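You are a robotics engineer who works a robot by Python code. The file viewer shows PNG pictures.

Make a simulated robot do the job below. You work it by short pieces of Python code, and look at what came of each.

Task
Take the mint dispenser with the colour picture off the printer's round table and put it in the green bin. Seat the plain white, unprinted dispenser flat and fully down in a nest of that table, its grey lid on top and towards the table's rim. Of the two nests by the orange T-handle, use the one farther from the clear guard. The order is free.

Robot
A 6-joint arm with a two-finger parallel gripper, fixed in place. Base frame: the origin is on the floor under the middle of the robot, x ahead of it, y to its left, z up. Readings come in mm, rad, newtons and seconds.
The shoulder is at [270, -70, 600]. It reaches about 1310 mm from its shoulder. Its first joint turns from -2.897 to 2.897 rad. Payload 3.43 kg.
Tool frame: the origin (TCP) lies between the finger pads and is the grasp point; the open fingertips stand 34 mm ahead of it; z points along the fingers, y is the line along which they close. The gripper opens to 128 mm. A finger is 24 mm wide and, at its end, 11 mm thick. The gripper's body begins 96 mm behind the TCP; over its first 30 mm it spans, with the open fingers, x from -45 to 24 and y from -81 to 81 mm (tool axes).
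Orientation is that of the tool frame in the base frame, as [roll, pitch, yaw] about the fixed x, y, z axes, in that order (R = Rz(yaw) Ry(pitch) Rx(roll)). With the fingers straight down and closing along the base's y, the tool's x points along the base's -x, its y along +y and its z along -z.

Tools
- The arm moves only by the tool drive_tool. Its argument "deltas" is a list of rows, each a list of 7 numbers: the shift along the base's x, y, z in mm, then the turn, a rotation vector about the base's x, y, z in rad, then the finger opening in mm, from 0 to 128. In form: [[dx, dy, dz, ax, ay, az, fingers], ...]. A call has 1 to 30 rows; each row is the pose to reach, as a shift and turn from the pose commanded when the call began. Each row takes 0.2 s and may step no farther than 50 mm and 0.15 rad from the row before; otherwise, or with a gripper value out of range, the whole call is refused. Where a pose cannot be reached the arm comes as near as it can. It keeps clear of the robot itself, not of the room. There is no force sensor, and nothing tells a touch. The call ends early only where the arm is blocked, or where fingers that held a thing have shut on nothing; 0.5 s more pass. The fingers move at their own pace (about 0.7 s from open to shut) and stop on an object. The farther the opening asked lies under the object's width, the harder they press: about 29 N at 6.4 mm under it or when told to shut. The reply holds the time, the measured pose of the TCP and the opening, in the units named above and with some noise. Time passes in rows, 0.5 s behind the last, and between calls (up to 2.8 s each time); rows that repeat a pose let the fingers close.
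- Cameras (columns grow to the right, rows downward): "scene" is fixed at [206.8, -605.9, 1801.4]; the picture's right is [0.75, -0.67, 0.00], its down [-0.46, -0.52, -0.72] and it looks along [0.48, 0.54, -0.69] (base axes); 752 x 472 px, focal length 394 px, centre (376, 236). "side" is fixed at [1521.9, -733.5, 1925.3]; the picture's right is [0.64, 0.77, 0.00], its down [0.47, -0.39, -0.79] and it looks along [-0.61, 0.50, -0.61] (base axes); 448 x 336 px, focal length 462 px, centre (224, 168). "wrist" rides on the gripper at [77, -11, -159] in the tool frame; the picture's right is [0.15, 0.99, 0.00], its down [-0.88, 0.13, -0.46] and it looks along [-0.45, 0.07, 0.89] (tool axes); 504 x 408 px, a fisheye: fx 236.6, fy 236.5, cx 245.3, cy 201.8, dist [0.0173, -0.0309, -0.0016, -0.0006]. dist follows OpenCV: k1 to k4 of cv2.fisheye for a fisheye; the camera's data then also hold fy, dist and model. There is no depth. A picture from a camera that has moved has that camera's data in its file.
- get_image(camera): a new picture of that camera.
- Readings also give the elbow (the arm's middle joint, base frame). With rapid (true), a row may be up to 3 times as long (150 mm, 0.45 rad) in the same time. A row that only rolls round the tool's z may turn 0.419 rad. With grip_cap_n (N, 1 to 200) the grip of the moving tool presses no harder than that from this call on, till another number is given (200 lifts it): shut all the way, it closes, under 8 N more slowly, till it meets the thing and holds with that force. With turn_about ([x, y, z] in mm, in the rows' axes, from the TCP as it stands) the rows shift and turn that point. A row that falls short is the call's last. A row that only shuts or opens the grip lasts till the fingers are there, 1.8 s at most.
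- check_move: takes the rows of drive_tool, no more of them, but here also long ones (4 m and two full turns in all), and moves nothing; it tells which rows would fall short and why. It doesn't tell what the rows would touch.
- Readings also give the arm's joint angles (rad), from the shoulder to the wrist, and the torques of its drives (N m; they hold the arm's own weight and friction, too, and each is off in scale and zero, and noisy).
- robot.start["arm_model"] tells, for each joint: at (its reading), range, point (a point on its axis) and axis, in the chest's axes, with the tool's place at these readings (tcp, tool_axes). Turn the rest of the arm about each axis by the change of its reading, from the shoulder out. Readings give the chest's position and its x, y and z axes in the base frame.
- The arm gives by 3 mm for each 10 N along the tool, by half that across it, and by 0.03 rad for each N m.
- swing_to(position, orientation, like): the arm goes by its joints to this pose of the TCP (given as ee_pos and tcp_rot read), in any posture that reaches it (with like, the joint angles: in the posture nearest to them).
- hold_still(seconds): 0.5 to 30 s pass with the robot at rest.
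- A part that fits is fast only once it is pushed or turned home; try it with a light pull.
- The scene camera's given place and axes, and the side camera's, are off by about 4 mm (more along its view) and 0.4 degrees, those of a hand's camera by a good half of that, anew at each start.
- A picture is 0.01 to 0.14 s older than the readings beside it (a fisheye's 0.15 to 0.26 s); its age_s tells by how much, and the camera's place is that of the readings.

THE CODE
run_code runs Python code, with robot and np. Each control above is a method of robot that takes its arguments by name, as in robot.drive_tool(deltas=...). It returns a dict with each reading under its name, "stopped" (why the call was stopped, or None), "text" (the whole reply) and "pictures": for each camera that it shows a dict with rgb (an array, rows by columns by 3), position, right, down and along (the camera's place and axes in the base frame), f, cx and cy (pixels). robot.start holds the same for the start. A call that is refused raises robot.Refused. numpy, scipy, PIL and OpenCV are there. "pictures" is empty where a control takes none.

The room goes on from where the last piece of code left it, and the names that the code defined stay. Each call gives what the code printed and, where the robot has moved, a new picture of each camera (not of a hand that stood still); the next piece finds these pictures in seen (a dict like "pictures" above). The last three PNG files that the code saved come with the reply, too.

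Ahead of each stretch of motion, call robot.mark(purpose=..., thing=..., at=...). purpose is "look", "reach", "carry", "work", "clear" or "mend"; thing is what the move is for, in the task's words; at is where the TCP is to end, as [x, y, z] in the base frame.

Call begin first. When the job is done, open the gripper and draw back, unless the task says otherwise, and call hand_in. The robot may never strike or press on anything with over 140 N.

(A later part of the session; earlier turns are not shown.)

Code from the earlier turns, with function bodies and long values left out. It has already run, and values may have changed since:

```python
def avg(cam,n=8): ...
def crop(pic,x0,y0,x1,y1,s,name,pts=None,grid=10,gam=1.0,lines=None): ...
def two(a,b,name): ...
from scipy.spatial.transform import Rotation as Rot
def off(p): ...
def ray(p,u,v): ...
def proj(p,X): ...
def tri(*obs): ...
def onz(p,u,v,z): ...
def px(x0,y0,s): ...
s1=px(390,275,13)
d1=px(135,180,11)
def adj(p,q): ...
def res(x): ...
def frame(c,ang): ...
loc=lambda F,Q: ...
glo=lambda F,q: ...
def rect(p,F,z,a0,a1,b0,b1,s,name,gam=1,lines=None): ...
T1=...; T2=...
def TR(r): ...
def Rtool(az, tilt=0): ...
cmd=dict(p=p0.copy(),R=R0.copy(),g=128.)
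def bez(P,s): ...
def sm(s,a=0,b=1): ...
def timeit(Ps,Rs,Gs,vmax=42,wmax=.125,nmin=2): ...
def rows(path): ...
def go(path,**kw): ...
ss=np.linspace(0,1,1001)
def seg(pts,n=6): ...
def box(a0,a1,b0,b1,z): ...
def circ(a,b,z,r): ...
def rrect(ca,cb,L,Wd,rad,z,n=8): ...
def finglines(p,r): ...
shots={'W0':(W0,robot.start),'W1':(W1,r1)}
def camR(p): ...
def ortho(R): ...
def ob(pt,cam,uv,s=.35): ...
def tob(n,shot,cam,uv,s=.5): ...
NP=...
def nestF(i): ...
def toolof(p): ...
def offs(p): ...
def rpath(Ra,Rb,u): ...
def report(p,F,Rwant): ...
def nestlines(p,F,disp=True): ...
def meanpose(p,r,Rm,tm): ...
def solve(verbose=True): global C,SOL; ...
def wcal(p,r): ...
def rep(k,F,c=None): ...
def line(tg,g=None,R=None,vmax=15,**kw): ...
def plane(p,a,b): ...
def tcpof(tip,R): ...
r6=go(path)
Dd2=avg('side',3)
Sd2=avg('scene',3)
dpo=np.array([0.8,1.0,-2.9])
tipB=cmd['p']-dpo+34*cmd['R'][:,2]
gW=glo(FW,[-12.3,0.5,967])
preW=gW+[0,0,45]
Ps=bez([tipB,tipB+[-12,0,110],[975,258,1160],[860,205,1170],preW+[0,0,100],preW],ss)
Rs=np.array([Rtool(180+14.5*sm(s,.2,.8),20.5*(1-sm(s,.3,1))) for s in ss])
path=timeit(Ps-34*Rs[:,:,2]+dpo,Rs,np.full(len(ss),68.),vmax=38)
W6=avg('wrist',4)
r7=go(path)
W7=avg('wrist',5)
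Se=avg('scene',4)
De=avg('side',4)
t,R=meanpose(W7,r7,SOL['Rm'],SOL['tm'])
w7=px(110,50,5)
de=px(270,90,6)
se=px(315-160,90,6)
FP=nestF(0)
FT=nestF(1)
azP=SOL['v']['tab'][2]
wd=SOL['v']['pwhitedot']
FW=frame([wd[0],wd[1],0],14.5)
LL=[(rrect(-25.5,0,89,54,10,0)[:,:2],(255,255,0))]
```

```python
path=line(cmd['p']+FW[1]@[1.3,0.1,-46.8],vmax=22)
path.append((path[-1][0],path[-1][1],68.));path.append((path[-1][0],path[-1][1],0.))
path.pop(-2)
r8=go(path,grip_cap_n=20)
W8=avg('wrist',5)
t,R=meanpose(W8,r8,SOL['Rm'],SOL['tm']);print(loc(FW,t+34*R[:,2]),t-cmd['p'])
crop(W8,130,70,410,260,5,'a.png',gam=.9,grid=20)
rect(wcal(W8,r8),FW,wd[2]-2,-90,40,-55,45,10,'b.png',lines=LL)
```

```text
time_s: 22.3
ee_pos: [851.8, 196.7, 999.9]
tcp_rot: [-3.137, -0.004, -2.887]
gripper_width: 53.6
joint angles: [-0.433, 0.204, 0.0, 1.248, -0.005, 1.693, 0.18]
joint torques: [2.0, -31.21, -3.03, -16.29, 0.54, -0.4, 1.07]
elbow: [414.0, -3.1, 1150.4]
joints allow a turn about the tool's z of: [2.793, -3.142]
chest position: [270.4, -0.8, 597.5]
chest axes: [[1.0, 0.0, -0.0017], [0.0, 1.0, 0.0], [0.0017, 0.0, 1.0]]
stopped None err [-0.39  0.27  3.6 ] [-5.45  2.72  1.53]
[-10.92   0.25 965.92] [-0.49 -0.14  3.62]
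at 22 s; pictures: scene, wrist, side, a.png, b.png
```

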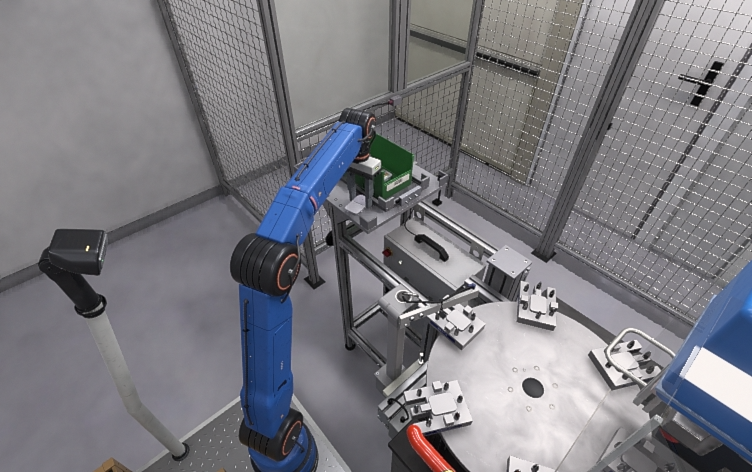

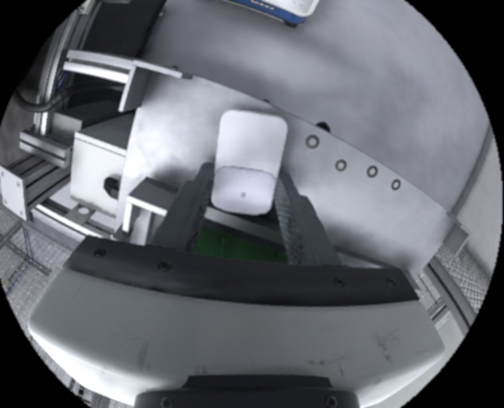

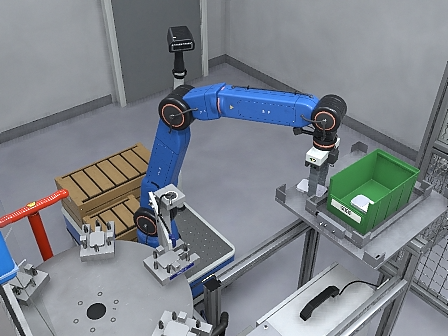

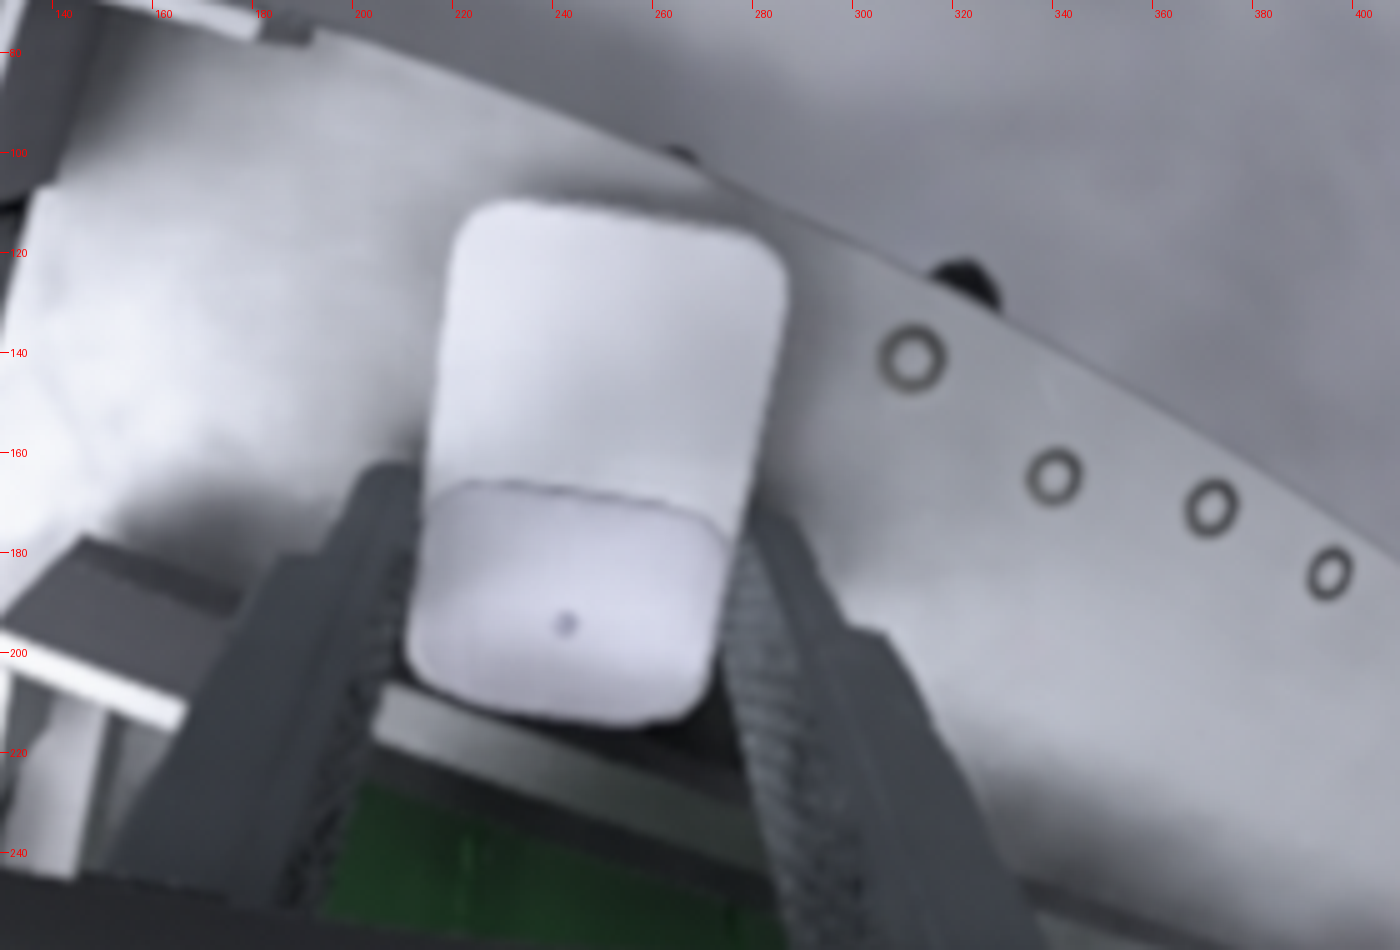

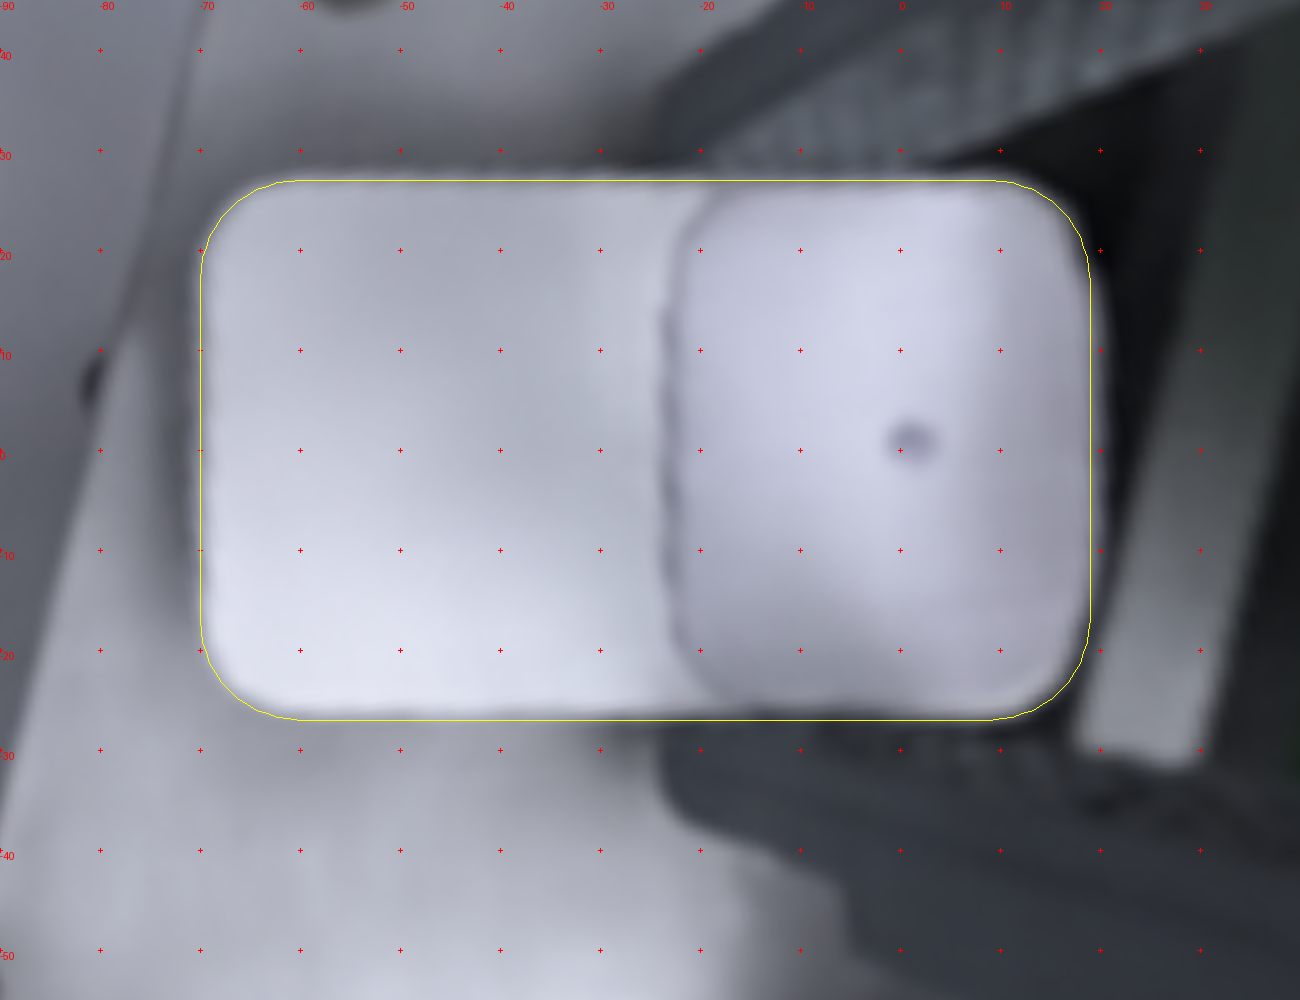

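```python
print('cable',tri((C['S'],*s1(215,345)),(C['D'],*d1(305,172))),tri((C['S'],*s1(250,240)),(C['D'],*d1(392,200))))
print('mast',tri((C['S'],80,243),(C['D'],180,33)))
azT=azP+60
dpo=np.array([1.0,-0.3,-3.3])
tipA=cmd['p']-dpo+34*cmd['R'][:,2];print(tipA)
preT=glo(FT,[23.2,0,988])
Ps=bez([tipA,tipA+[-8,0,95],tipA+[-25,-10,125],[700,-20,1095],[590,-330,1175],preT+[2,3,150],preT],ss)
L=np.r_[0,np.cumsum(np.linalg.norm(np.diff(Ps,axis=0),axis=1))]
v=np.array([7,15,23,29]+[33]*20+[31,28,24,19,13,6.]);print(L[-1],v.sum())
u=np.cumsum(v)/v.sum();idx=np.clip(np.searchsorted(L,u*L[-1]),0,1000)
wr=np.array([0,.15,.6]+[1]*25+[.75,.35]);ur=np.cumsum(wr)/wr.sum()
path=[]
for i,a,b in zip(idx,ur,u):
    q=Ps[i];rad=np.array([q[0]-270,q[1]+70,0]);rad/=np.linalg.norm(rad)
    lean=np.radians(7)*sm(b,.03,.4)*(1-sm(b,.72,1))
    R=Rot.from_rotvec(np.cross([0,0,1],-rad)*lean).as_matrix()@Rtool(194.5+(azT-180-194.5)*a,0);path.append((tcpof(q,R),R,0.))
Rp=cmd['R']
for p,R,g in path:print(p-dpo+34*R[:,2],round(Rot.from_matrix(R@Rp.T).magnitude(),3),(p-dpo+R@[58,0,42]));Rp=R
print(len(path),robot.check_move(deltas=rows(path))['text'])
```

```text
cable (array([ 635.44, -232.02, 1042.47]), array([1.31, 1.31])) (array([ 657.74, -219.34, 1041.2 ]), array([1.83, 1.83]))
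mast (array([ 137.8 ,  194.97, 1259.09]), array([5.32, 5.32]))
[851.19 196.73 965.6 ]
828.2307748336347 855.0
[850.54 196.7  972.85] 0.0 [794.39 182.17 964.85]
[848.94 196.26 986.89] 0.022 [792.48 182.97 978.89]
[ 844.75  193.27 1008.79] 0.087 [ 787.36  184.95 1000.72]
[ 835.59  182.61 1032.48] 0.145 [ 777.65  182.71 1024.07]
[ 821.14  161.48 1052.  ] 0.146 [ 763.92  170.02 1043.  ]
[ 806.12  136.87 1064.92] 0.146 [ 750.87  153.68 1055.26]
[ 790.73  109.94 1074.84] 0.146 [ 738.66  134.67 1064.57]
[ 775.85   82.71 1082.69] 0.147 [ 728.08  114.82 1071.97]
[ 761.48   55.51 1089.24] 0.146 [ 719.03   94.32 1078.3 ]
[ 746.73   26.8  1095.21] 0.146 [ 710.47   71.46 1084.3 ]
[ 732.82   -0.93 1100.29] 0.146 [ 703.48   48.61 1089.67]
[ 719.02  -28.97 1104.88] 0.145 [ 697.17   24.39 1094.75]
[ 705.    -57.99 1109.12] 0.145 [ 691.08   -1.93 1099.54]
[ 691.38  -86.61 1112.8 ] 0.145 [ 685.7   -29.04 1103.77]
[ 677.79 -115.57 1116.02] 0.145 [ 680.49  -57.71 1107.5 ]
[ 664.35 -144.59 1118.69] 0.145 [ 675.39  -87.65 1110.66]
[ 651.17 -173.37 1120.7 ] 0.145 [ 670.33 -118.56 1113.15]
[ 637.9  -202.63 1121.97] 0.145 [ 664.78 -151.11 1114.87]
[ 625.13 -230.99 1122.27] 0.145 [ 659.2  -183.84 1115.63]
[ 611.74 -260.94 1121.29] 0.145 [ 652.28 -219.16 1115.07]
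[ 598.86 -289.85 1118.6 ] 0.145 [ 645.03 -254.31 1112.79]
[ 586.04 -318.64 1113.43] 0.146 [ 636.83 -290.06 1107.77]
[ 573.49 -346.71 1104.51] 0.147 [ 627.81 -325.66 1098.73]
[ 561.95 -372.17 1090.31] 0.147 [ 618.68 -359.06 1084.16]
[ 552.63 -392.2  1069.94] 0.147 [ 610.59 -387.31 1063.28]
[ 546.77 -404.26 1046.67] 0.146 [ 604.78 -407.69 1039.47]
[ 543.74 -410.17 1024.32] 0.146 [ 600.59 -421.88 1016.69]
[ 542.45 -412.53 1006.15] 0.145 [ 596.99 -432.31  998.26]
[ 542.   -413.29  993.34] 0.109 [ 594.05 -438.88  985.35]
[ 541.9  -413.44  988.  ] 0.051 [ 592.58 -441.64  980.  ]
30 would fall short: row 24, 25, 26, 27, 28, 29, 30 (row 24: joint 6 at its end (1 is at the shoulder); short by 7.0 mm and 1.152 rad; another posture of the arm reaches the last pose)
at 22 s; pictures: scene, wrist, side
```

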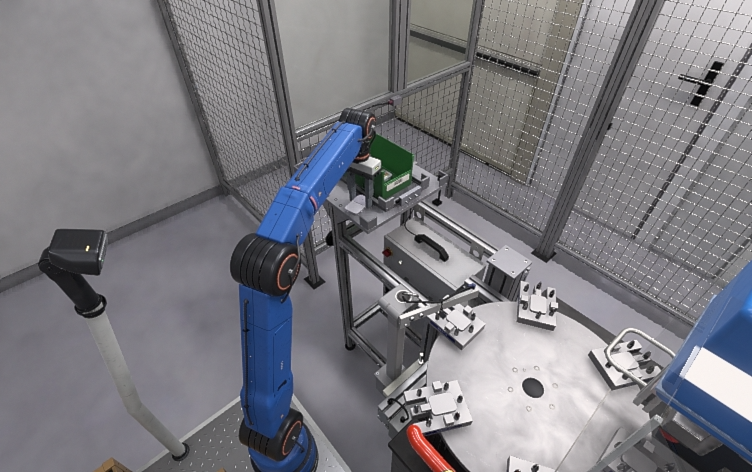

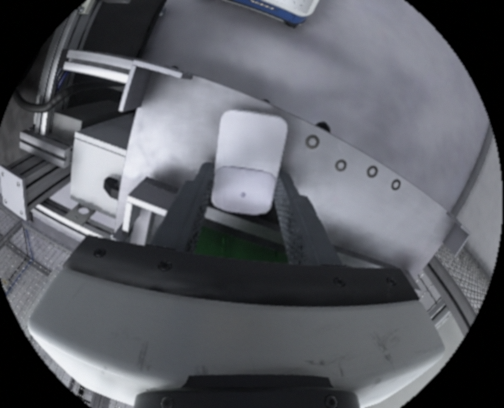

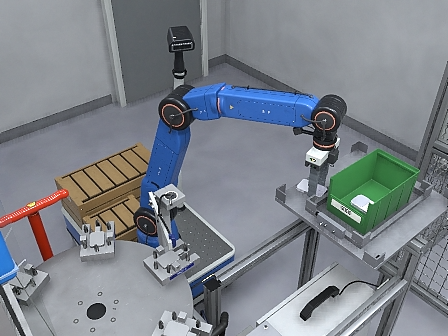

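```python
def rows(path):
    out=[];prev=np.zeros(3)
    for p,R,g in path:
        w=Rot.from_matrix(R@cmd['R'].T).as_rotvec();n=np.linalg.norm(w)
        if n>1:
            w2=w*(n-2*np.pi)/n
            if np.linalg.norm(w2-prev)<np.linalg.norm(w-prev):w=w2
        prev=w;out.append([*map(float,p-cmd['p']),*map(float,w),g])
    return out
Ps=bez([tipA,tipA+[-8,0,85],tipA+[-25,-10,115],[700,-20,1075],[590,-330,1150],preT+[2,3,125],preT],ss)
L=np.r_[0,np.cumsum(np.linalg.norm(np.diff(Ps,axis=0),axis=1))]
idx=np.clip(np.searchsorted(L,u*L[-1]),0,1000)
path=[]
for i,a,b in zip(idx,ur,u):
    q=Ps[i];rad=np.array([q[0]-270,q[1]+70,0]);rad/=np.linalg.norm(rad)
    lean=np.radians(6)*sm(b,.03,.4)*(1-sm(b,.72,1))
    R=Rot.from_rotvec(np.cross([0,0,1],-rad)*lean).as_matrix()@Rtool(194.5+(azT-180-194.5)*a,0);path.append((tcpof(q,R),R,0.))
for (p,R,g),w_ in zip(path,rows(path)):print(p-dpo+34*R[:,2],np.array(w_[3:6]))
print(len(path),robot.check_move(deltas=rows(path))['text'])
```

```text
[850.49 196.69 972.58] [0. 0. 0.]
[848.66 196.14 986.48] [ 0.    0.   -0.02]
[ 843.96  192.51 1007.04] [ 0.   -0.   -0.11]
[ 833.69  180.04 1028.67] [ 0.   -0.01 -0.25]
[ 818.96  158.03 1044.97] [ 0.01 -0.01 -0.4 ]
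[ 804.1   133.43 1055.59] [ 0.02 -0.03 -0.54]
[ 789.19  107.17 1063.62] [ 0.03 -0.04 -0.69]
[ 774.59   80.35 1070.05] [ 0.04 -0.05 -0.84]
[ 760.58   53.78 1075.36] [ 0.06 -0.06 -0.98]
[ 746.26   25.87 1080.17] [ 0.07 -0.07 -1.13]
[ 732.82   -0.93 1084.24] [ 0.08 -0.08 -1.27]
[ 719.02  -28.97 1088.03] [ 0.08 -0.08 -1.42]
[ 705.5   -56.94 1091.39] [ 0.08 -0.08 -1.56]
[ 692.39  -84.47 1094.32] [ 0.09 -0.08 -1.71]
[ 679.3  -112.35 1096.89] [ 0.09 -0.08 -1.85]
[ 666.33 -140.3  1099.04] [ 0.09 -0.08 -2.  ]
[ 653.1  -169.13 1100.74] [ 0.09 -0.09 -2.14]
[ 640.7  -196.43 1101.77] [ 0.1  -0.09 -2.29]
[ 627.82 -225.   1102.13] [ 0.1  -0.09 -2.43]
[ 615.11 -253.38 1101.52] [ 0.1  -0.1  -2.58]
[ 602.38 -281.95 1099.6 ] [ 0.1  -0.1  -2.72]
[ 589.92 -309.94 1095.91] [ 0.09 -0.09 -2.87]
[ 577.77 -337.16 1089.68] [ 0.08 -0.08 -3.01]
[ 565.69 -363.97 1079.11] [ 0.06 -0.06 -3.16]
[ 555.61 -385.87 1063.76] [ 0.04 -0.04 -3.31]
[ 548.29 -401.2  1043.63] [ 0.02 -0.02 -3.45]
[ 544.28 -409.15 1022.77] [ 0.01 -0.01 -3.6 ]
[ 542.57 -412.3  1005.23] [ 0.   -0.   -3.74]
[ 542.02 -413.26  993.19] [ 0.   -0.   -3.85]
[ 541.9  -413.44  988.  ] [-0.  -0.  -3.9]
30 every row is in reach
at 22 s; pictures: scene, wrist, side
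```

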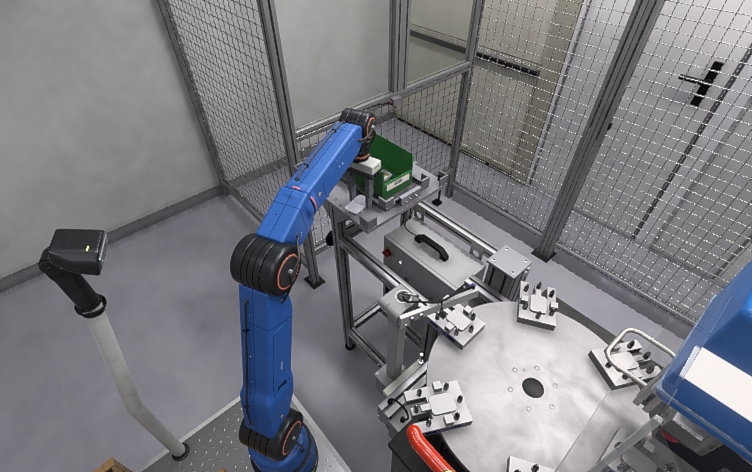

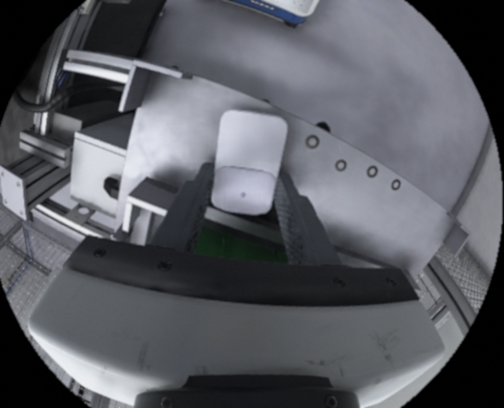

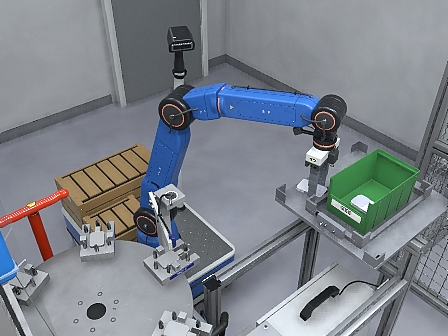

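```python
robot.mark(purpose='carry',thing='plain white, unprinted dispenser',at=[float(v) for v in glo(FT,[23.2,0,973.5])])
r9=go(path)
W9=avg('wrist',5);Sf=avg('scene',4);Df=avg('side',4)
t,R=meanpose(W9,r9,SOL['Rm'],SOL['tm']);print(loc(FT,t+34*R[:,2]),t-cmd['p'])
crop(W9,160,80,330,230,8,'a.png',gam=.9,lines=nestlines(wcal(W9,r9),FT)[:-1])
crop(W9,160,80,330,230,8,'b.png',gam=.9)
crop(Df,40,130,150,270,6,T1);crop(Sf,380,280,510,440,6,T2);two(T1,T2,'c.png')
```

```text
time_s: 29.5
ee_pos: [540.5, -413.8, 1022.8]
tcp_rot: [-3.139, 0.001, -0.504]
gripper_width: 53.6
joint angles: [0.902, -0.154, 0.0, 1.604, 0.002, 1.689, 2.744]
joint torques: [2.67, -13.29, -2.92, -15.63, 0.54, -0.47, 1.07]
elbow: [242.4, -36.2, 1172.4]
joints allow a turn about the tool's z of: [0.175, -5.76]
chest position: [270.0, -0.5, 598.0]
chest axes: [[1.0, 0.0, -0.0013], [0.0, 1.0, 0.0012], [0.0013, -0.0012, 1.0]]
stopped None err [-2.4  -0.06  4.1 ] [ 2.75 -0.38  3.68]
[ 23.51  -0.34 988.34] [-1.16  0.68  3.64]
at 29 s; pictures: scene, wrist, side, a.png, b.png, c.png
```

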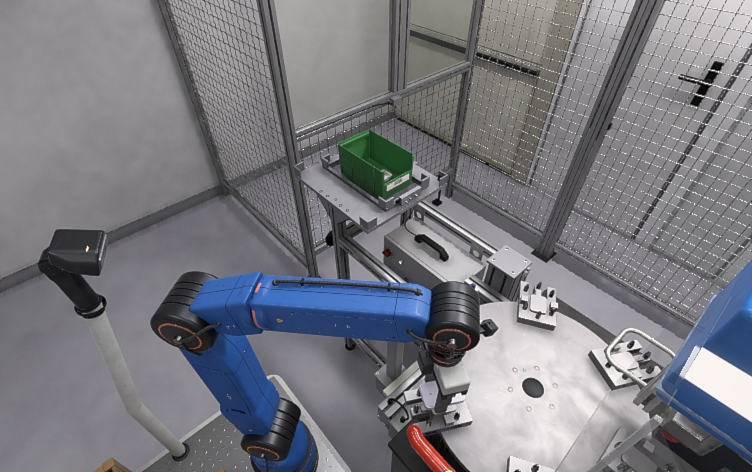

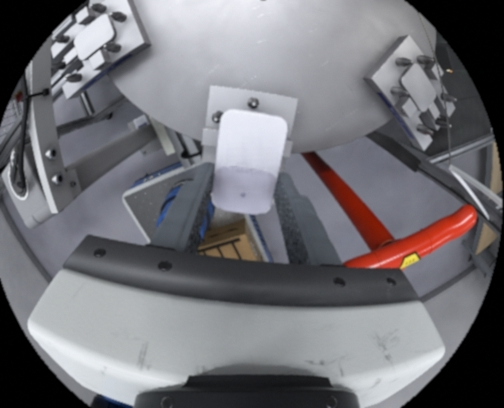

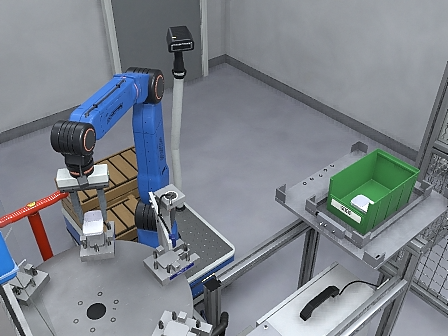

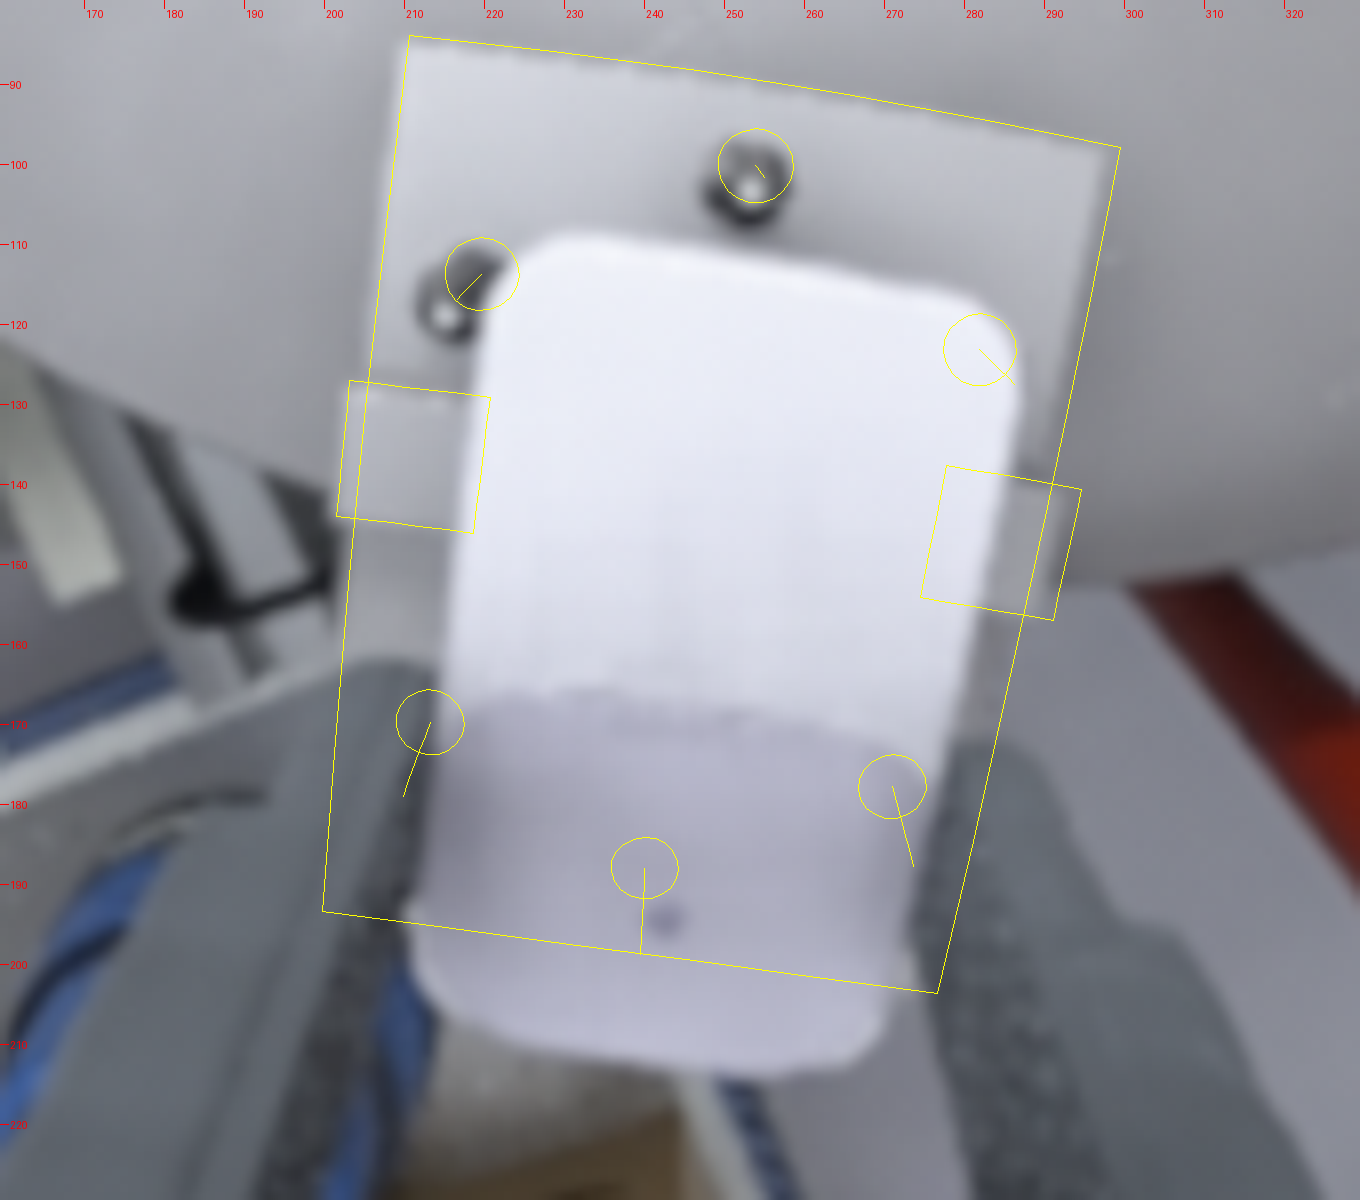

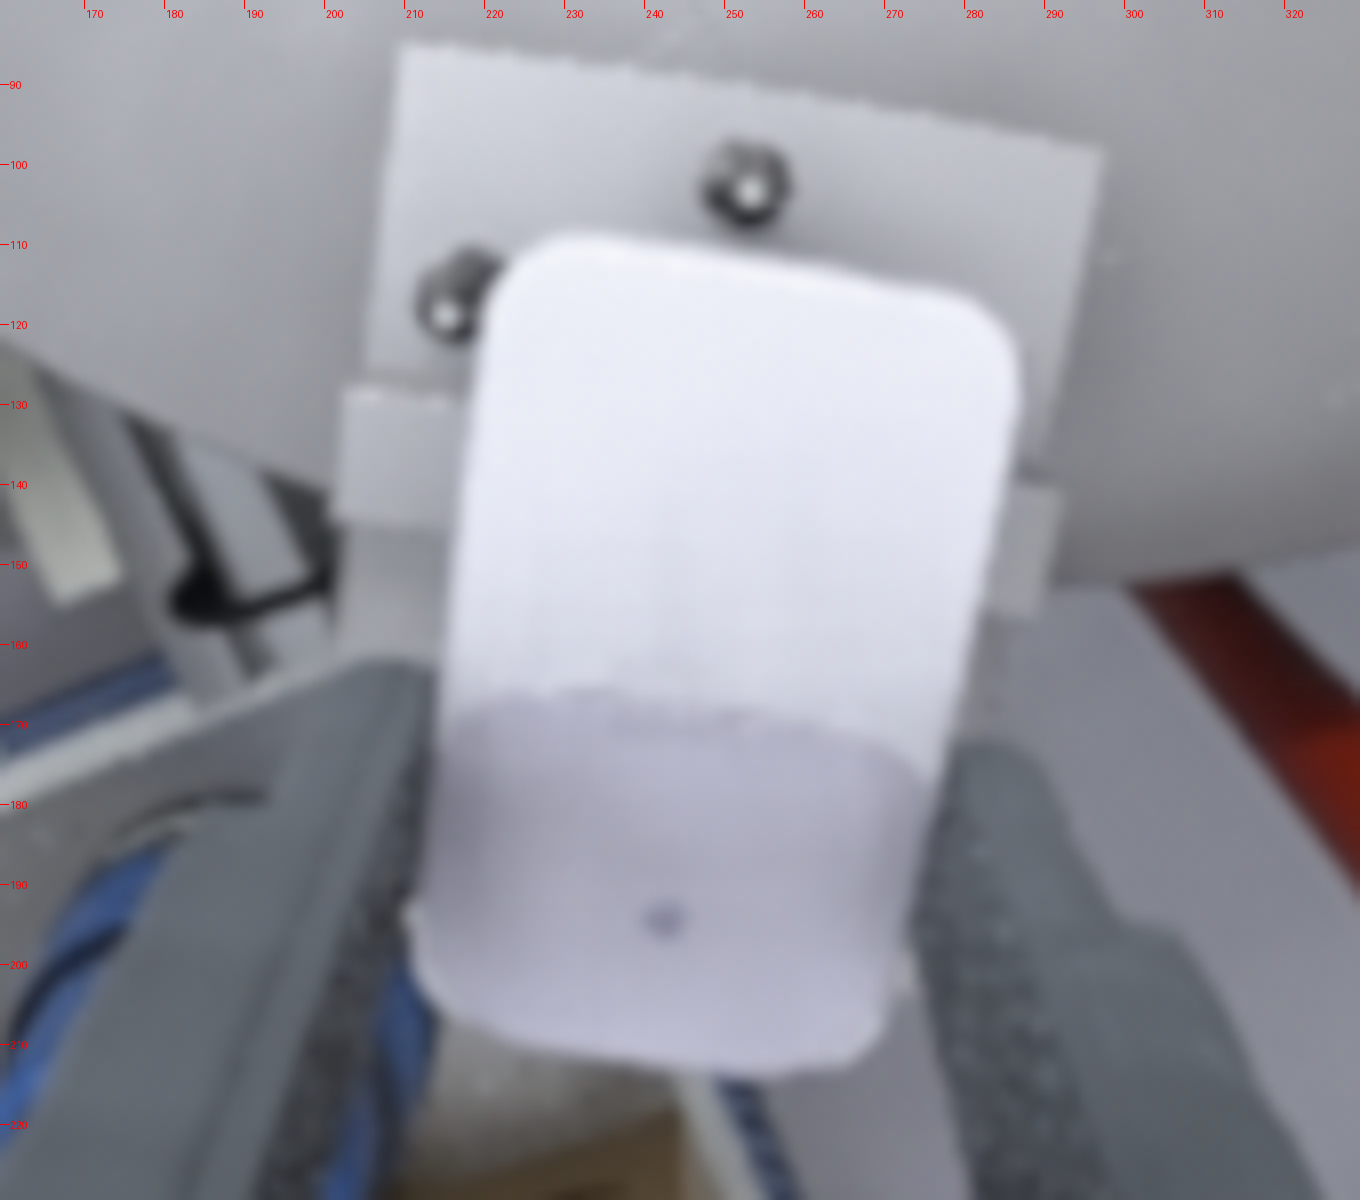

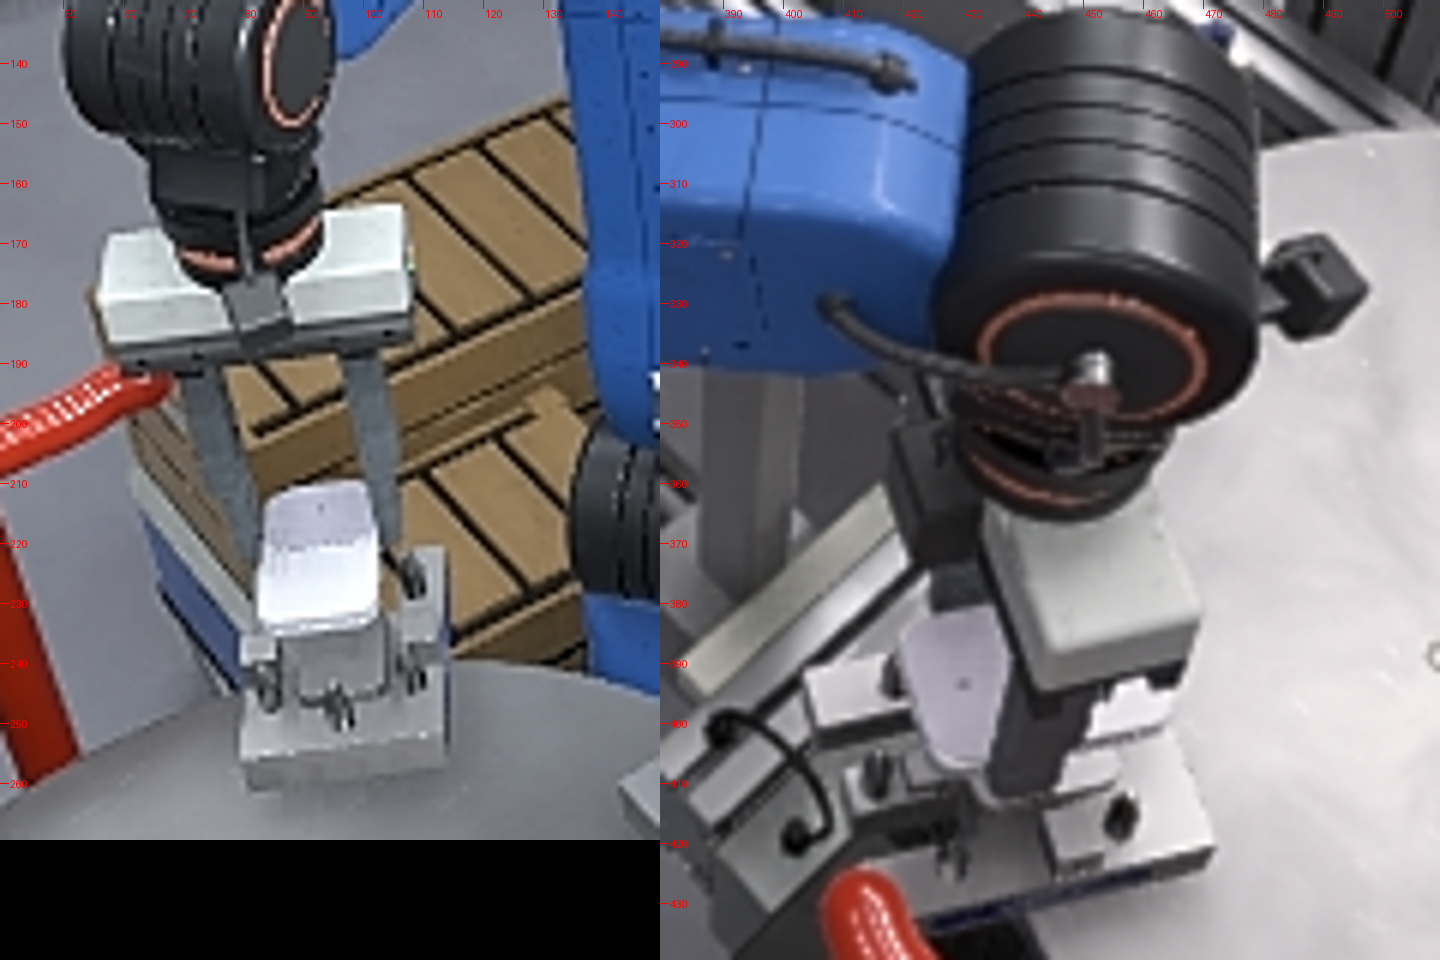

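```python
shots['W8']=(W8,r8);shots['W9']=(W9,r9);w8=px(130,70,5);w9=px(160,80,8);df=px(40,130,6);sf=px(380-110,280,6)
ob('whitedot','W8',w8(566,624),.4)
for n,uv in [('h4',(912,359)),('h3',(1054,477)),('h2',(1212,508)),('h1',(1330,573))]:ob(n,'W8',w8(*uv),.3)
NP.update(bx=[9.3,47.5,943],bi=[-9.3,47.5,943])
for pt,uv,s in [((1,'ci',-1),(397,40),.4),((1,'ci',1),(1107,147),.4),((1,'pei',0),(750,189),.5),((1,'pi',-1),(447,314),.5)]: ob(('N',)+pt,'W9',w9(*uv),s)
NP.pop('bx');NP.pop('bi')
solve();FP=nestF(0);FT=nestF(1);azP=SOL['v']['tab'][2];azT=azP+60;print(FP[0],FT[0])
rep('W9',FT)
wd=SOL['v']['pwhitedot'];t8,R8=SOL['T']['W8'];dotT=(wd-t8)@R8;print('dot in tool',dotT,'printed dot in nest',loc(FP,SOL['v']['pPdot']))
t9,R9=SOL['T']['W9'];dn=loc(FT,t9+R9@dotT);print('dot now',dn,loc(FT,onz(C['W9'],*w9(665,919),dn[2])),loc(FT,tri((C['S'],*sf(963,684)),(C['D'],*df(321,508)))[0]))
print('tool axes in nest',1000*(FT[1].T@R9))
print('pad z',SOL['v']['npad'][2]+1e-3*SOL['v']['tab'][4:]@(FT[0][:2]-SOL['v']['tab'][:2]))
for uv in [(343,385),(330,520),(1063,488),(1038,617)]:print(loc(FT,onz(C['W9'],*w9(*uv),SOL['v']['nblk'][2])))
rect(C['W9'],FT,dn[2]-2,-60,70,-55,55,6,T1,lines=[(rrect(10,0,89,54,10,0)[:,:2],(255,200,0))])
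rect(C['W9'],FT,942,-60,70,-55,55,6,T2,lines=[(rrect(10,0,89,54,10,0)[:,:2],(255,200,0))]);two(T1,T2,'a.png')
rect(C['W9'],FP,SOL['v']['nci'][2],-60,80,-55,55,6,T1);rect(C['W4'],FP,SOL['v']['nci'][2],-60,80,-55,55,6,T2,gam=.7);two(T1,T2,'b.png')
```

```text
cost 68.90399790856637 320 tm [  76.71  -10.92 -158.83]
S [2.9  3.35 1.2  0.73 2.79 0.75] [1.76 1.65 1.79 1.43 1.71 1.26]
D [ 1.12  3.37 -1.02 -4.34  1.04  0.89] [2.13 2.1  2.21 1.52 1.82 1.41]
Wm [-0.27 -0.02 -0.29 -2.97 -2.87  0.74] [0.6  0.48 0.87 1.93 2.4  1.6 ]
tab [ 761.52 -534.56   90.91  227.81    0.97    0.29] [0.55 0.71 0.08 0.45 1.32 1.4 ]
body [  22.42   64.11 -142.9 ] [0.44 0.47 1.03]
fin [11.33 33.13  0.88] [0.32 0.89 0.33]
eW0 [-0.2  -0.21 -0.09  0.11 -0.27 -0.13] [0.51 0.52 0.55 1.88 1.88 1.95]
eW1 [ 0.18  0.15 -0.76  0.73 -0.65 -0.56] [0.37 0.45 0.52 1.81 1.67 1.59]
eW2 [-0.32  0.22  0.93 -1.01 -0.18  0.22] [0.36 0.48 0.6  1.98 1.92 1.68]
eW4 [ 0.01 -0.08 -0.01  0.07  0.43  0.68] [0.36 0.46 0.5  1.95 1.96 1.84]
eW5 [ 0.28  1.23 -0.55  1.18 -0.01 -0.22] [0.45 0.65 0.65 1.88 1.83 1.71]
eW6 [ 0.23 -1.62  0.32 -0.47  0.26  1.11] [0.46 0.78 0.7  2.03 2.01 2.16]
eW7 [-0.25  0.54  0.11  1.86 -0.22 -0.76] [0.41 0.49 0.53 2.14 1.84 1.83]
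eW8 [-0.06 -0.32  0.06  0.08  0.03  0.23] [0.41 0.48 0.54 1.91 1.98 1.8 ]
eW9 [ 0.   -0.4   0.05 -0.47  0.12 -0.77] [0.53 0.61 0.62 2.   1.97 1.99]
nci [-53.51  47.44 924.91] [0.45 0.2  1.07]
nco [ 75.02  47.48 924.92] [0.42 0.2  1.07]
nblk [ -0.01  38.2  943.63] [0.1  0.25 1.05]
npad [ -0.3    0.   932.42] [ 0.81 20.    1.65]
nhub [-227.82   -0.    900.61] [ 0.46 20.    1.52]
nbolt [-174.33   -7.45  900.9 ] [0.43 0.16 1.08]
npi [-21.16  33.56 954.15] [0.61 0.27 1.05]
npo [ 42.74  33.55 954.15] [0.7  0.28 1.06]
npei [-41.01   0.   954.16] [ 0.66 20.    1.05]
npeo [ 61.1    0.   954.15] [ 1.29 20.    1.06]
ncs [ 75.02  24.47 924.93] [0.42 0.2  1.07]
nbo [  9.39  28.82 943.62] [0.37 0.3  1.05]
pPdot [ 756.64 -270.71  948.55] [0.42 0.77 1.12]
pPol [ 764.88 -321.12  946.81] [0.44 0.66 1.  ]
pPred [ 756.51 -315.82  947.4 ] [0.48 0.8  1.09]
ph1 [793.73 343.11 960.87] [0.63 1.48 1.9 ]
ph2 [795.07 306.82 961.  ] [0.59 1.25 1.9 ]
ph3 [804.59 272.17 961.38] [0.57 0.98 1.83]
ph4 [797.31 236.75 960.51] [0.54 0.76 1.8 ]
phfloor [1052.26  385.16  963.17] [8.79 7.2  8.6 ]
pwhitedot [861.99 198.85 974.76] [0.54 0.53 1.39]
out ('T', 'W0', 'c--') D [ 0.45 -1.17]
out ('T', 'W5', 'c--') S [-0.59 -1.25]
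[ 757.89 -306.77    0.  ] [ 562.43 -423.81    0.  ]
W9 tip [ 23.15   1.05 988.42] offset [-1.25  0.22  3.72] [ 1.57 -1.24  1.7 ]
dot in tool [-10.79   0.22  25.19] printed dot in nest [ 36.07   0.68 948.55]
dot now [ 33.94   1.3  997.23] [ 33.98   1.28 997.23] [ 34.35   0.72 997.75]
tool axes in nest [[-1000.      -1.69    -0.32]
 [   -1.69  1000.      -1.97]
 [    0.32    -1.97 -1000.  ]]
pad z 932.2562610044548
[ -8.99 -46.58 943.63]
[  8.94 -46.59 943.63]
[ -9.27  46.24 943.63]
[  8.4   46.62 943.63]
at 29 s; pictures: a.png, b.png
```

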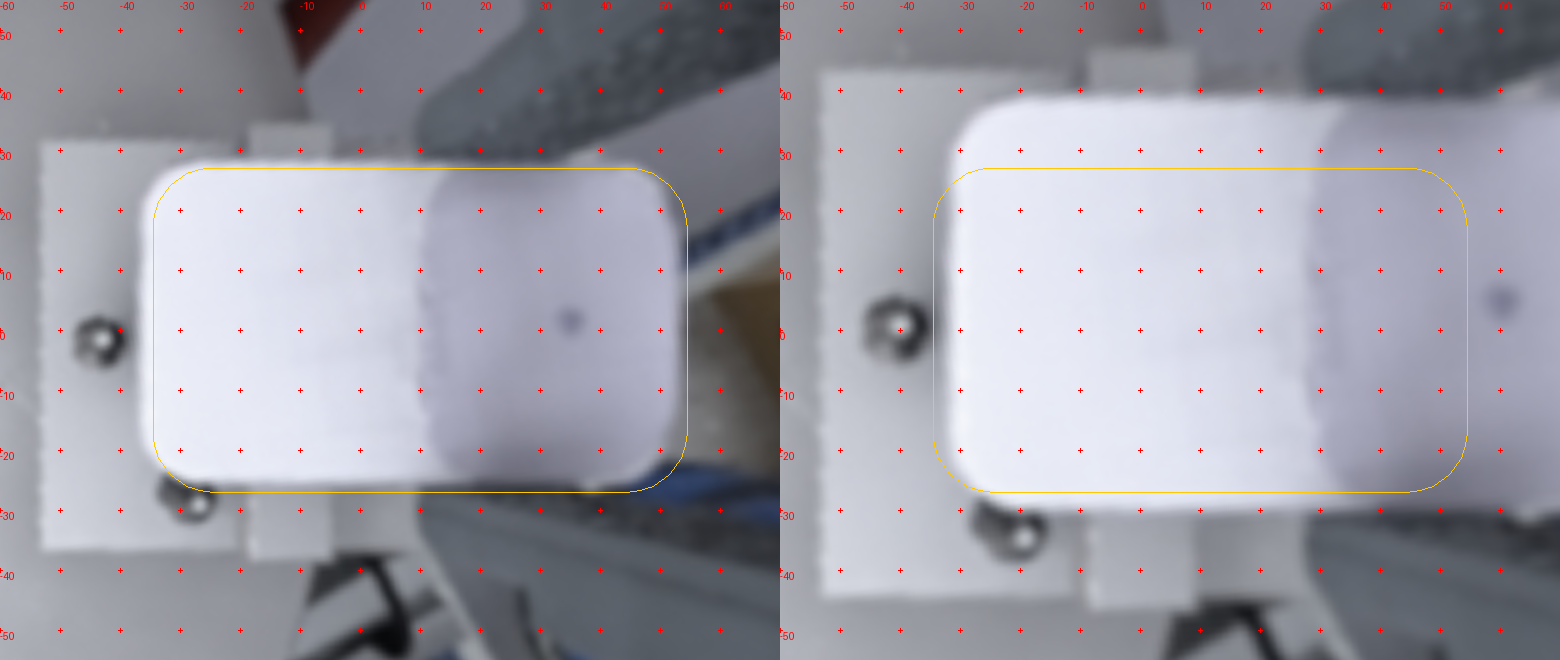

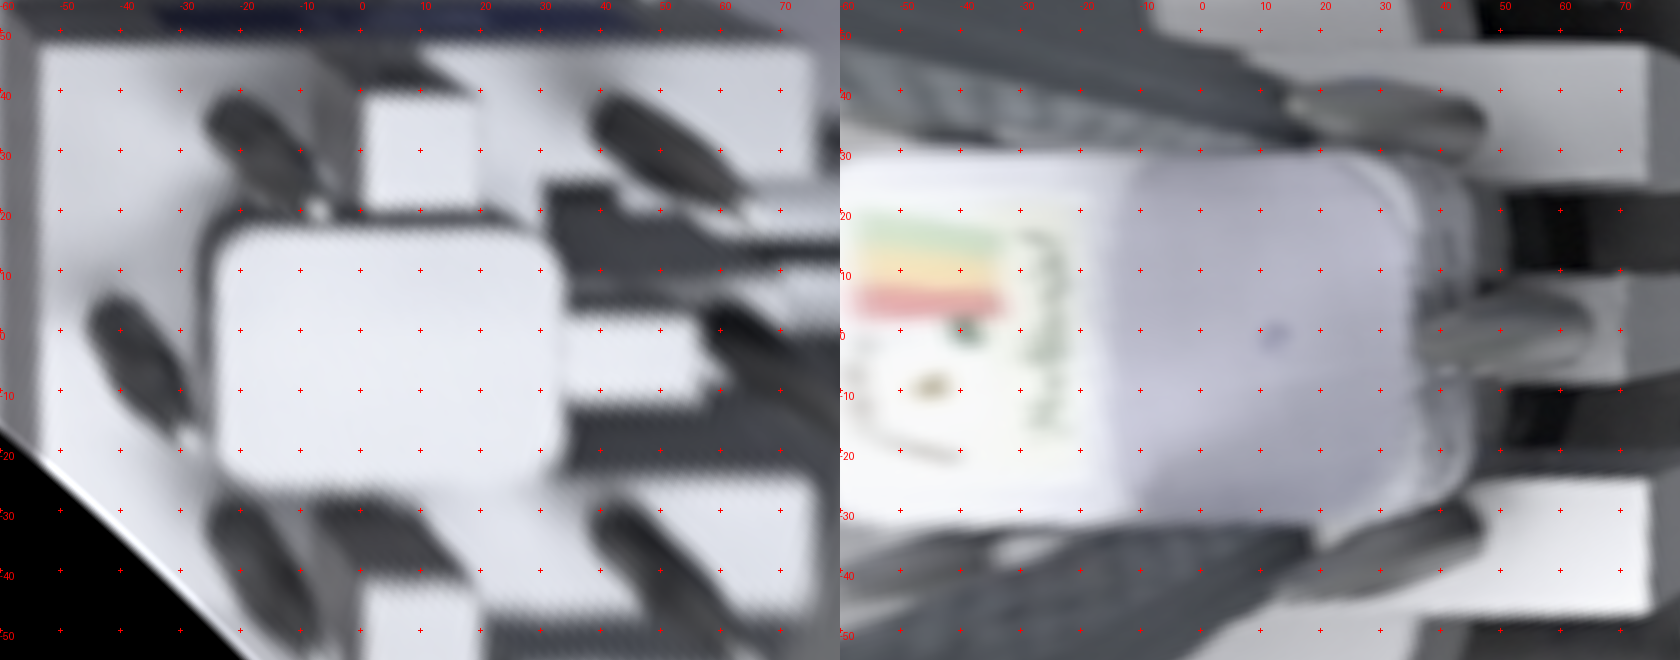

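```python
r10=go(line(cmd['p']+FT[1]@[1.2,-1.2,-35],vmax=20))
W10=avg('wrist',6)
t,R=meanpose(W10,r10,SOL['Rm'],SOL['tm']);print(loc(FT,t+34*R[:,2]),t-cmd['p'])
crop(W10,160,75,330,225,8,'b.png',gam=.9)
```

```text
time_s: 30.7
ee_pos: [541.5, -411.9, 987.2]
tcp_rot: [-3.139, 0.001, -0.504]
gripper_width: 53.6
joint angles: [0.901, -0.166, 0.0, 1.689, 0.002, 1.618, 2.745]
joint torques: [2.27, -11.75, -2.73, -16.73, 0.48, -0.43, 1.26]
elbow: [239.4, -31.2, 1174.7]
joints allow a turn about the tool's z of: [0.175, -5.76]
chest position: [270.0, -0.5, 598.0]
chest axes: [[1.0, 0.0, -0.0013], [0.0, 1.0, 0.0012], [0.0013, -0.0012, 1.0]]
stopped None err [-0.93  0.21  3.5 ] [ 2.75 -0.38  3.68]
[ 24.1   -1.26 953.62] [-0.49  1.04  3.92]
at 31 s; pictures: scene, wrist, side, b.png
```

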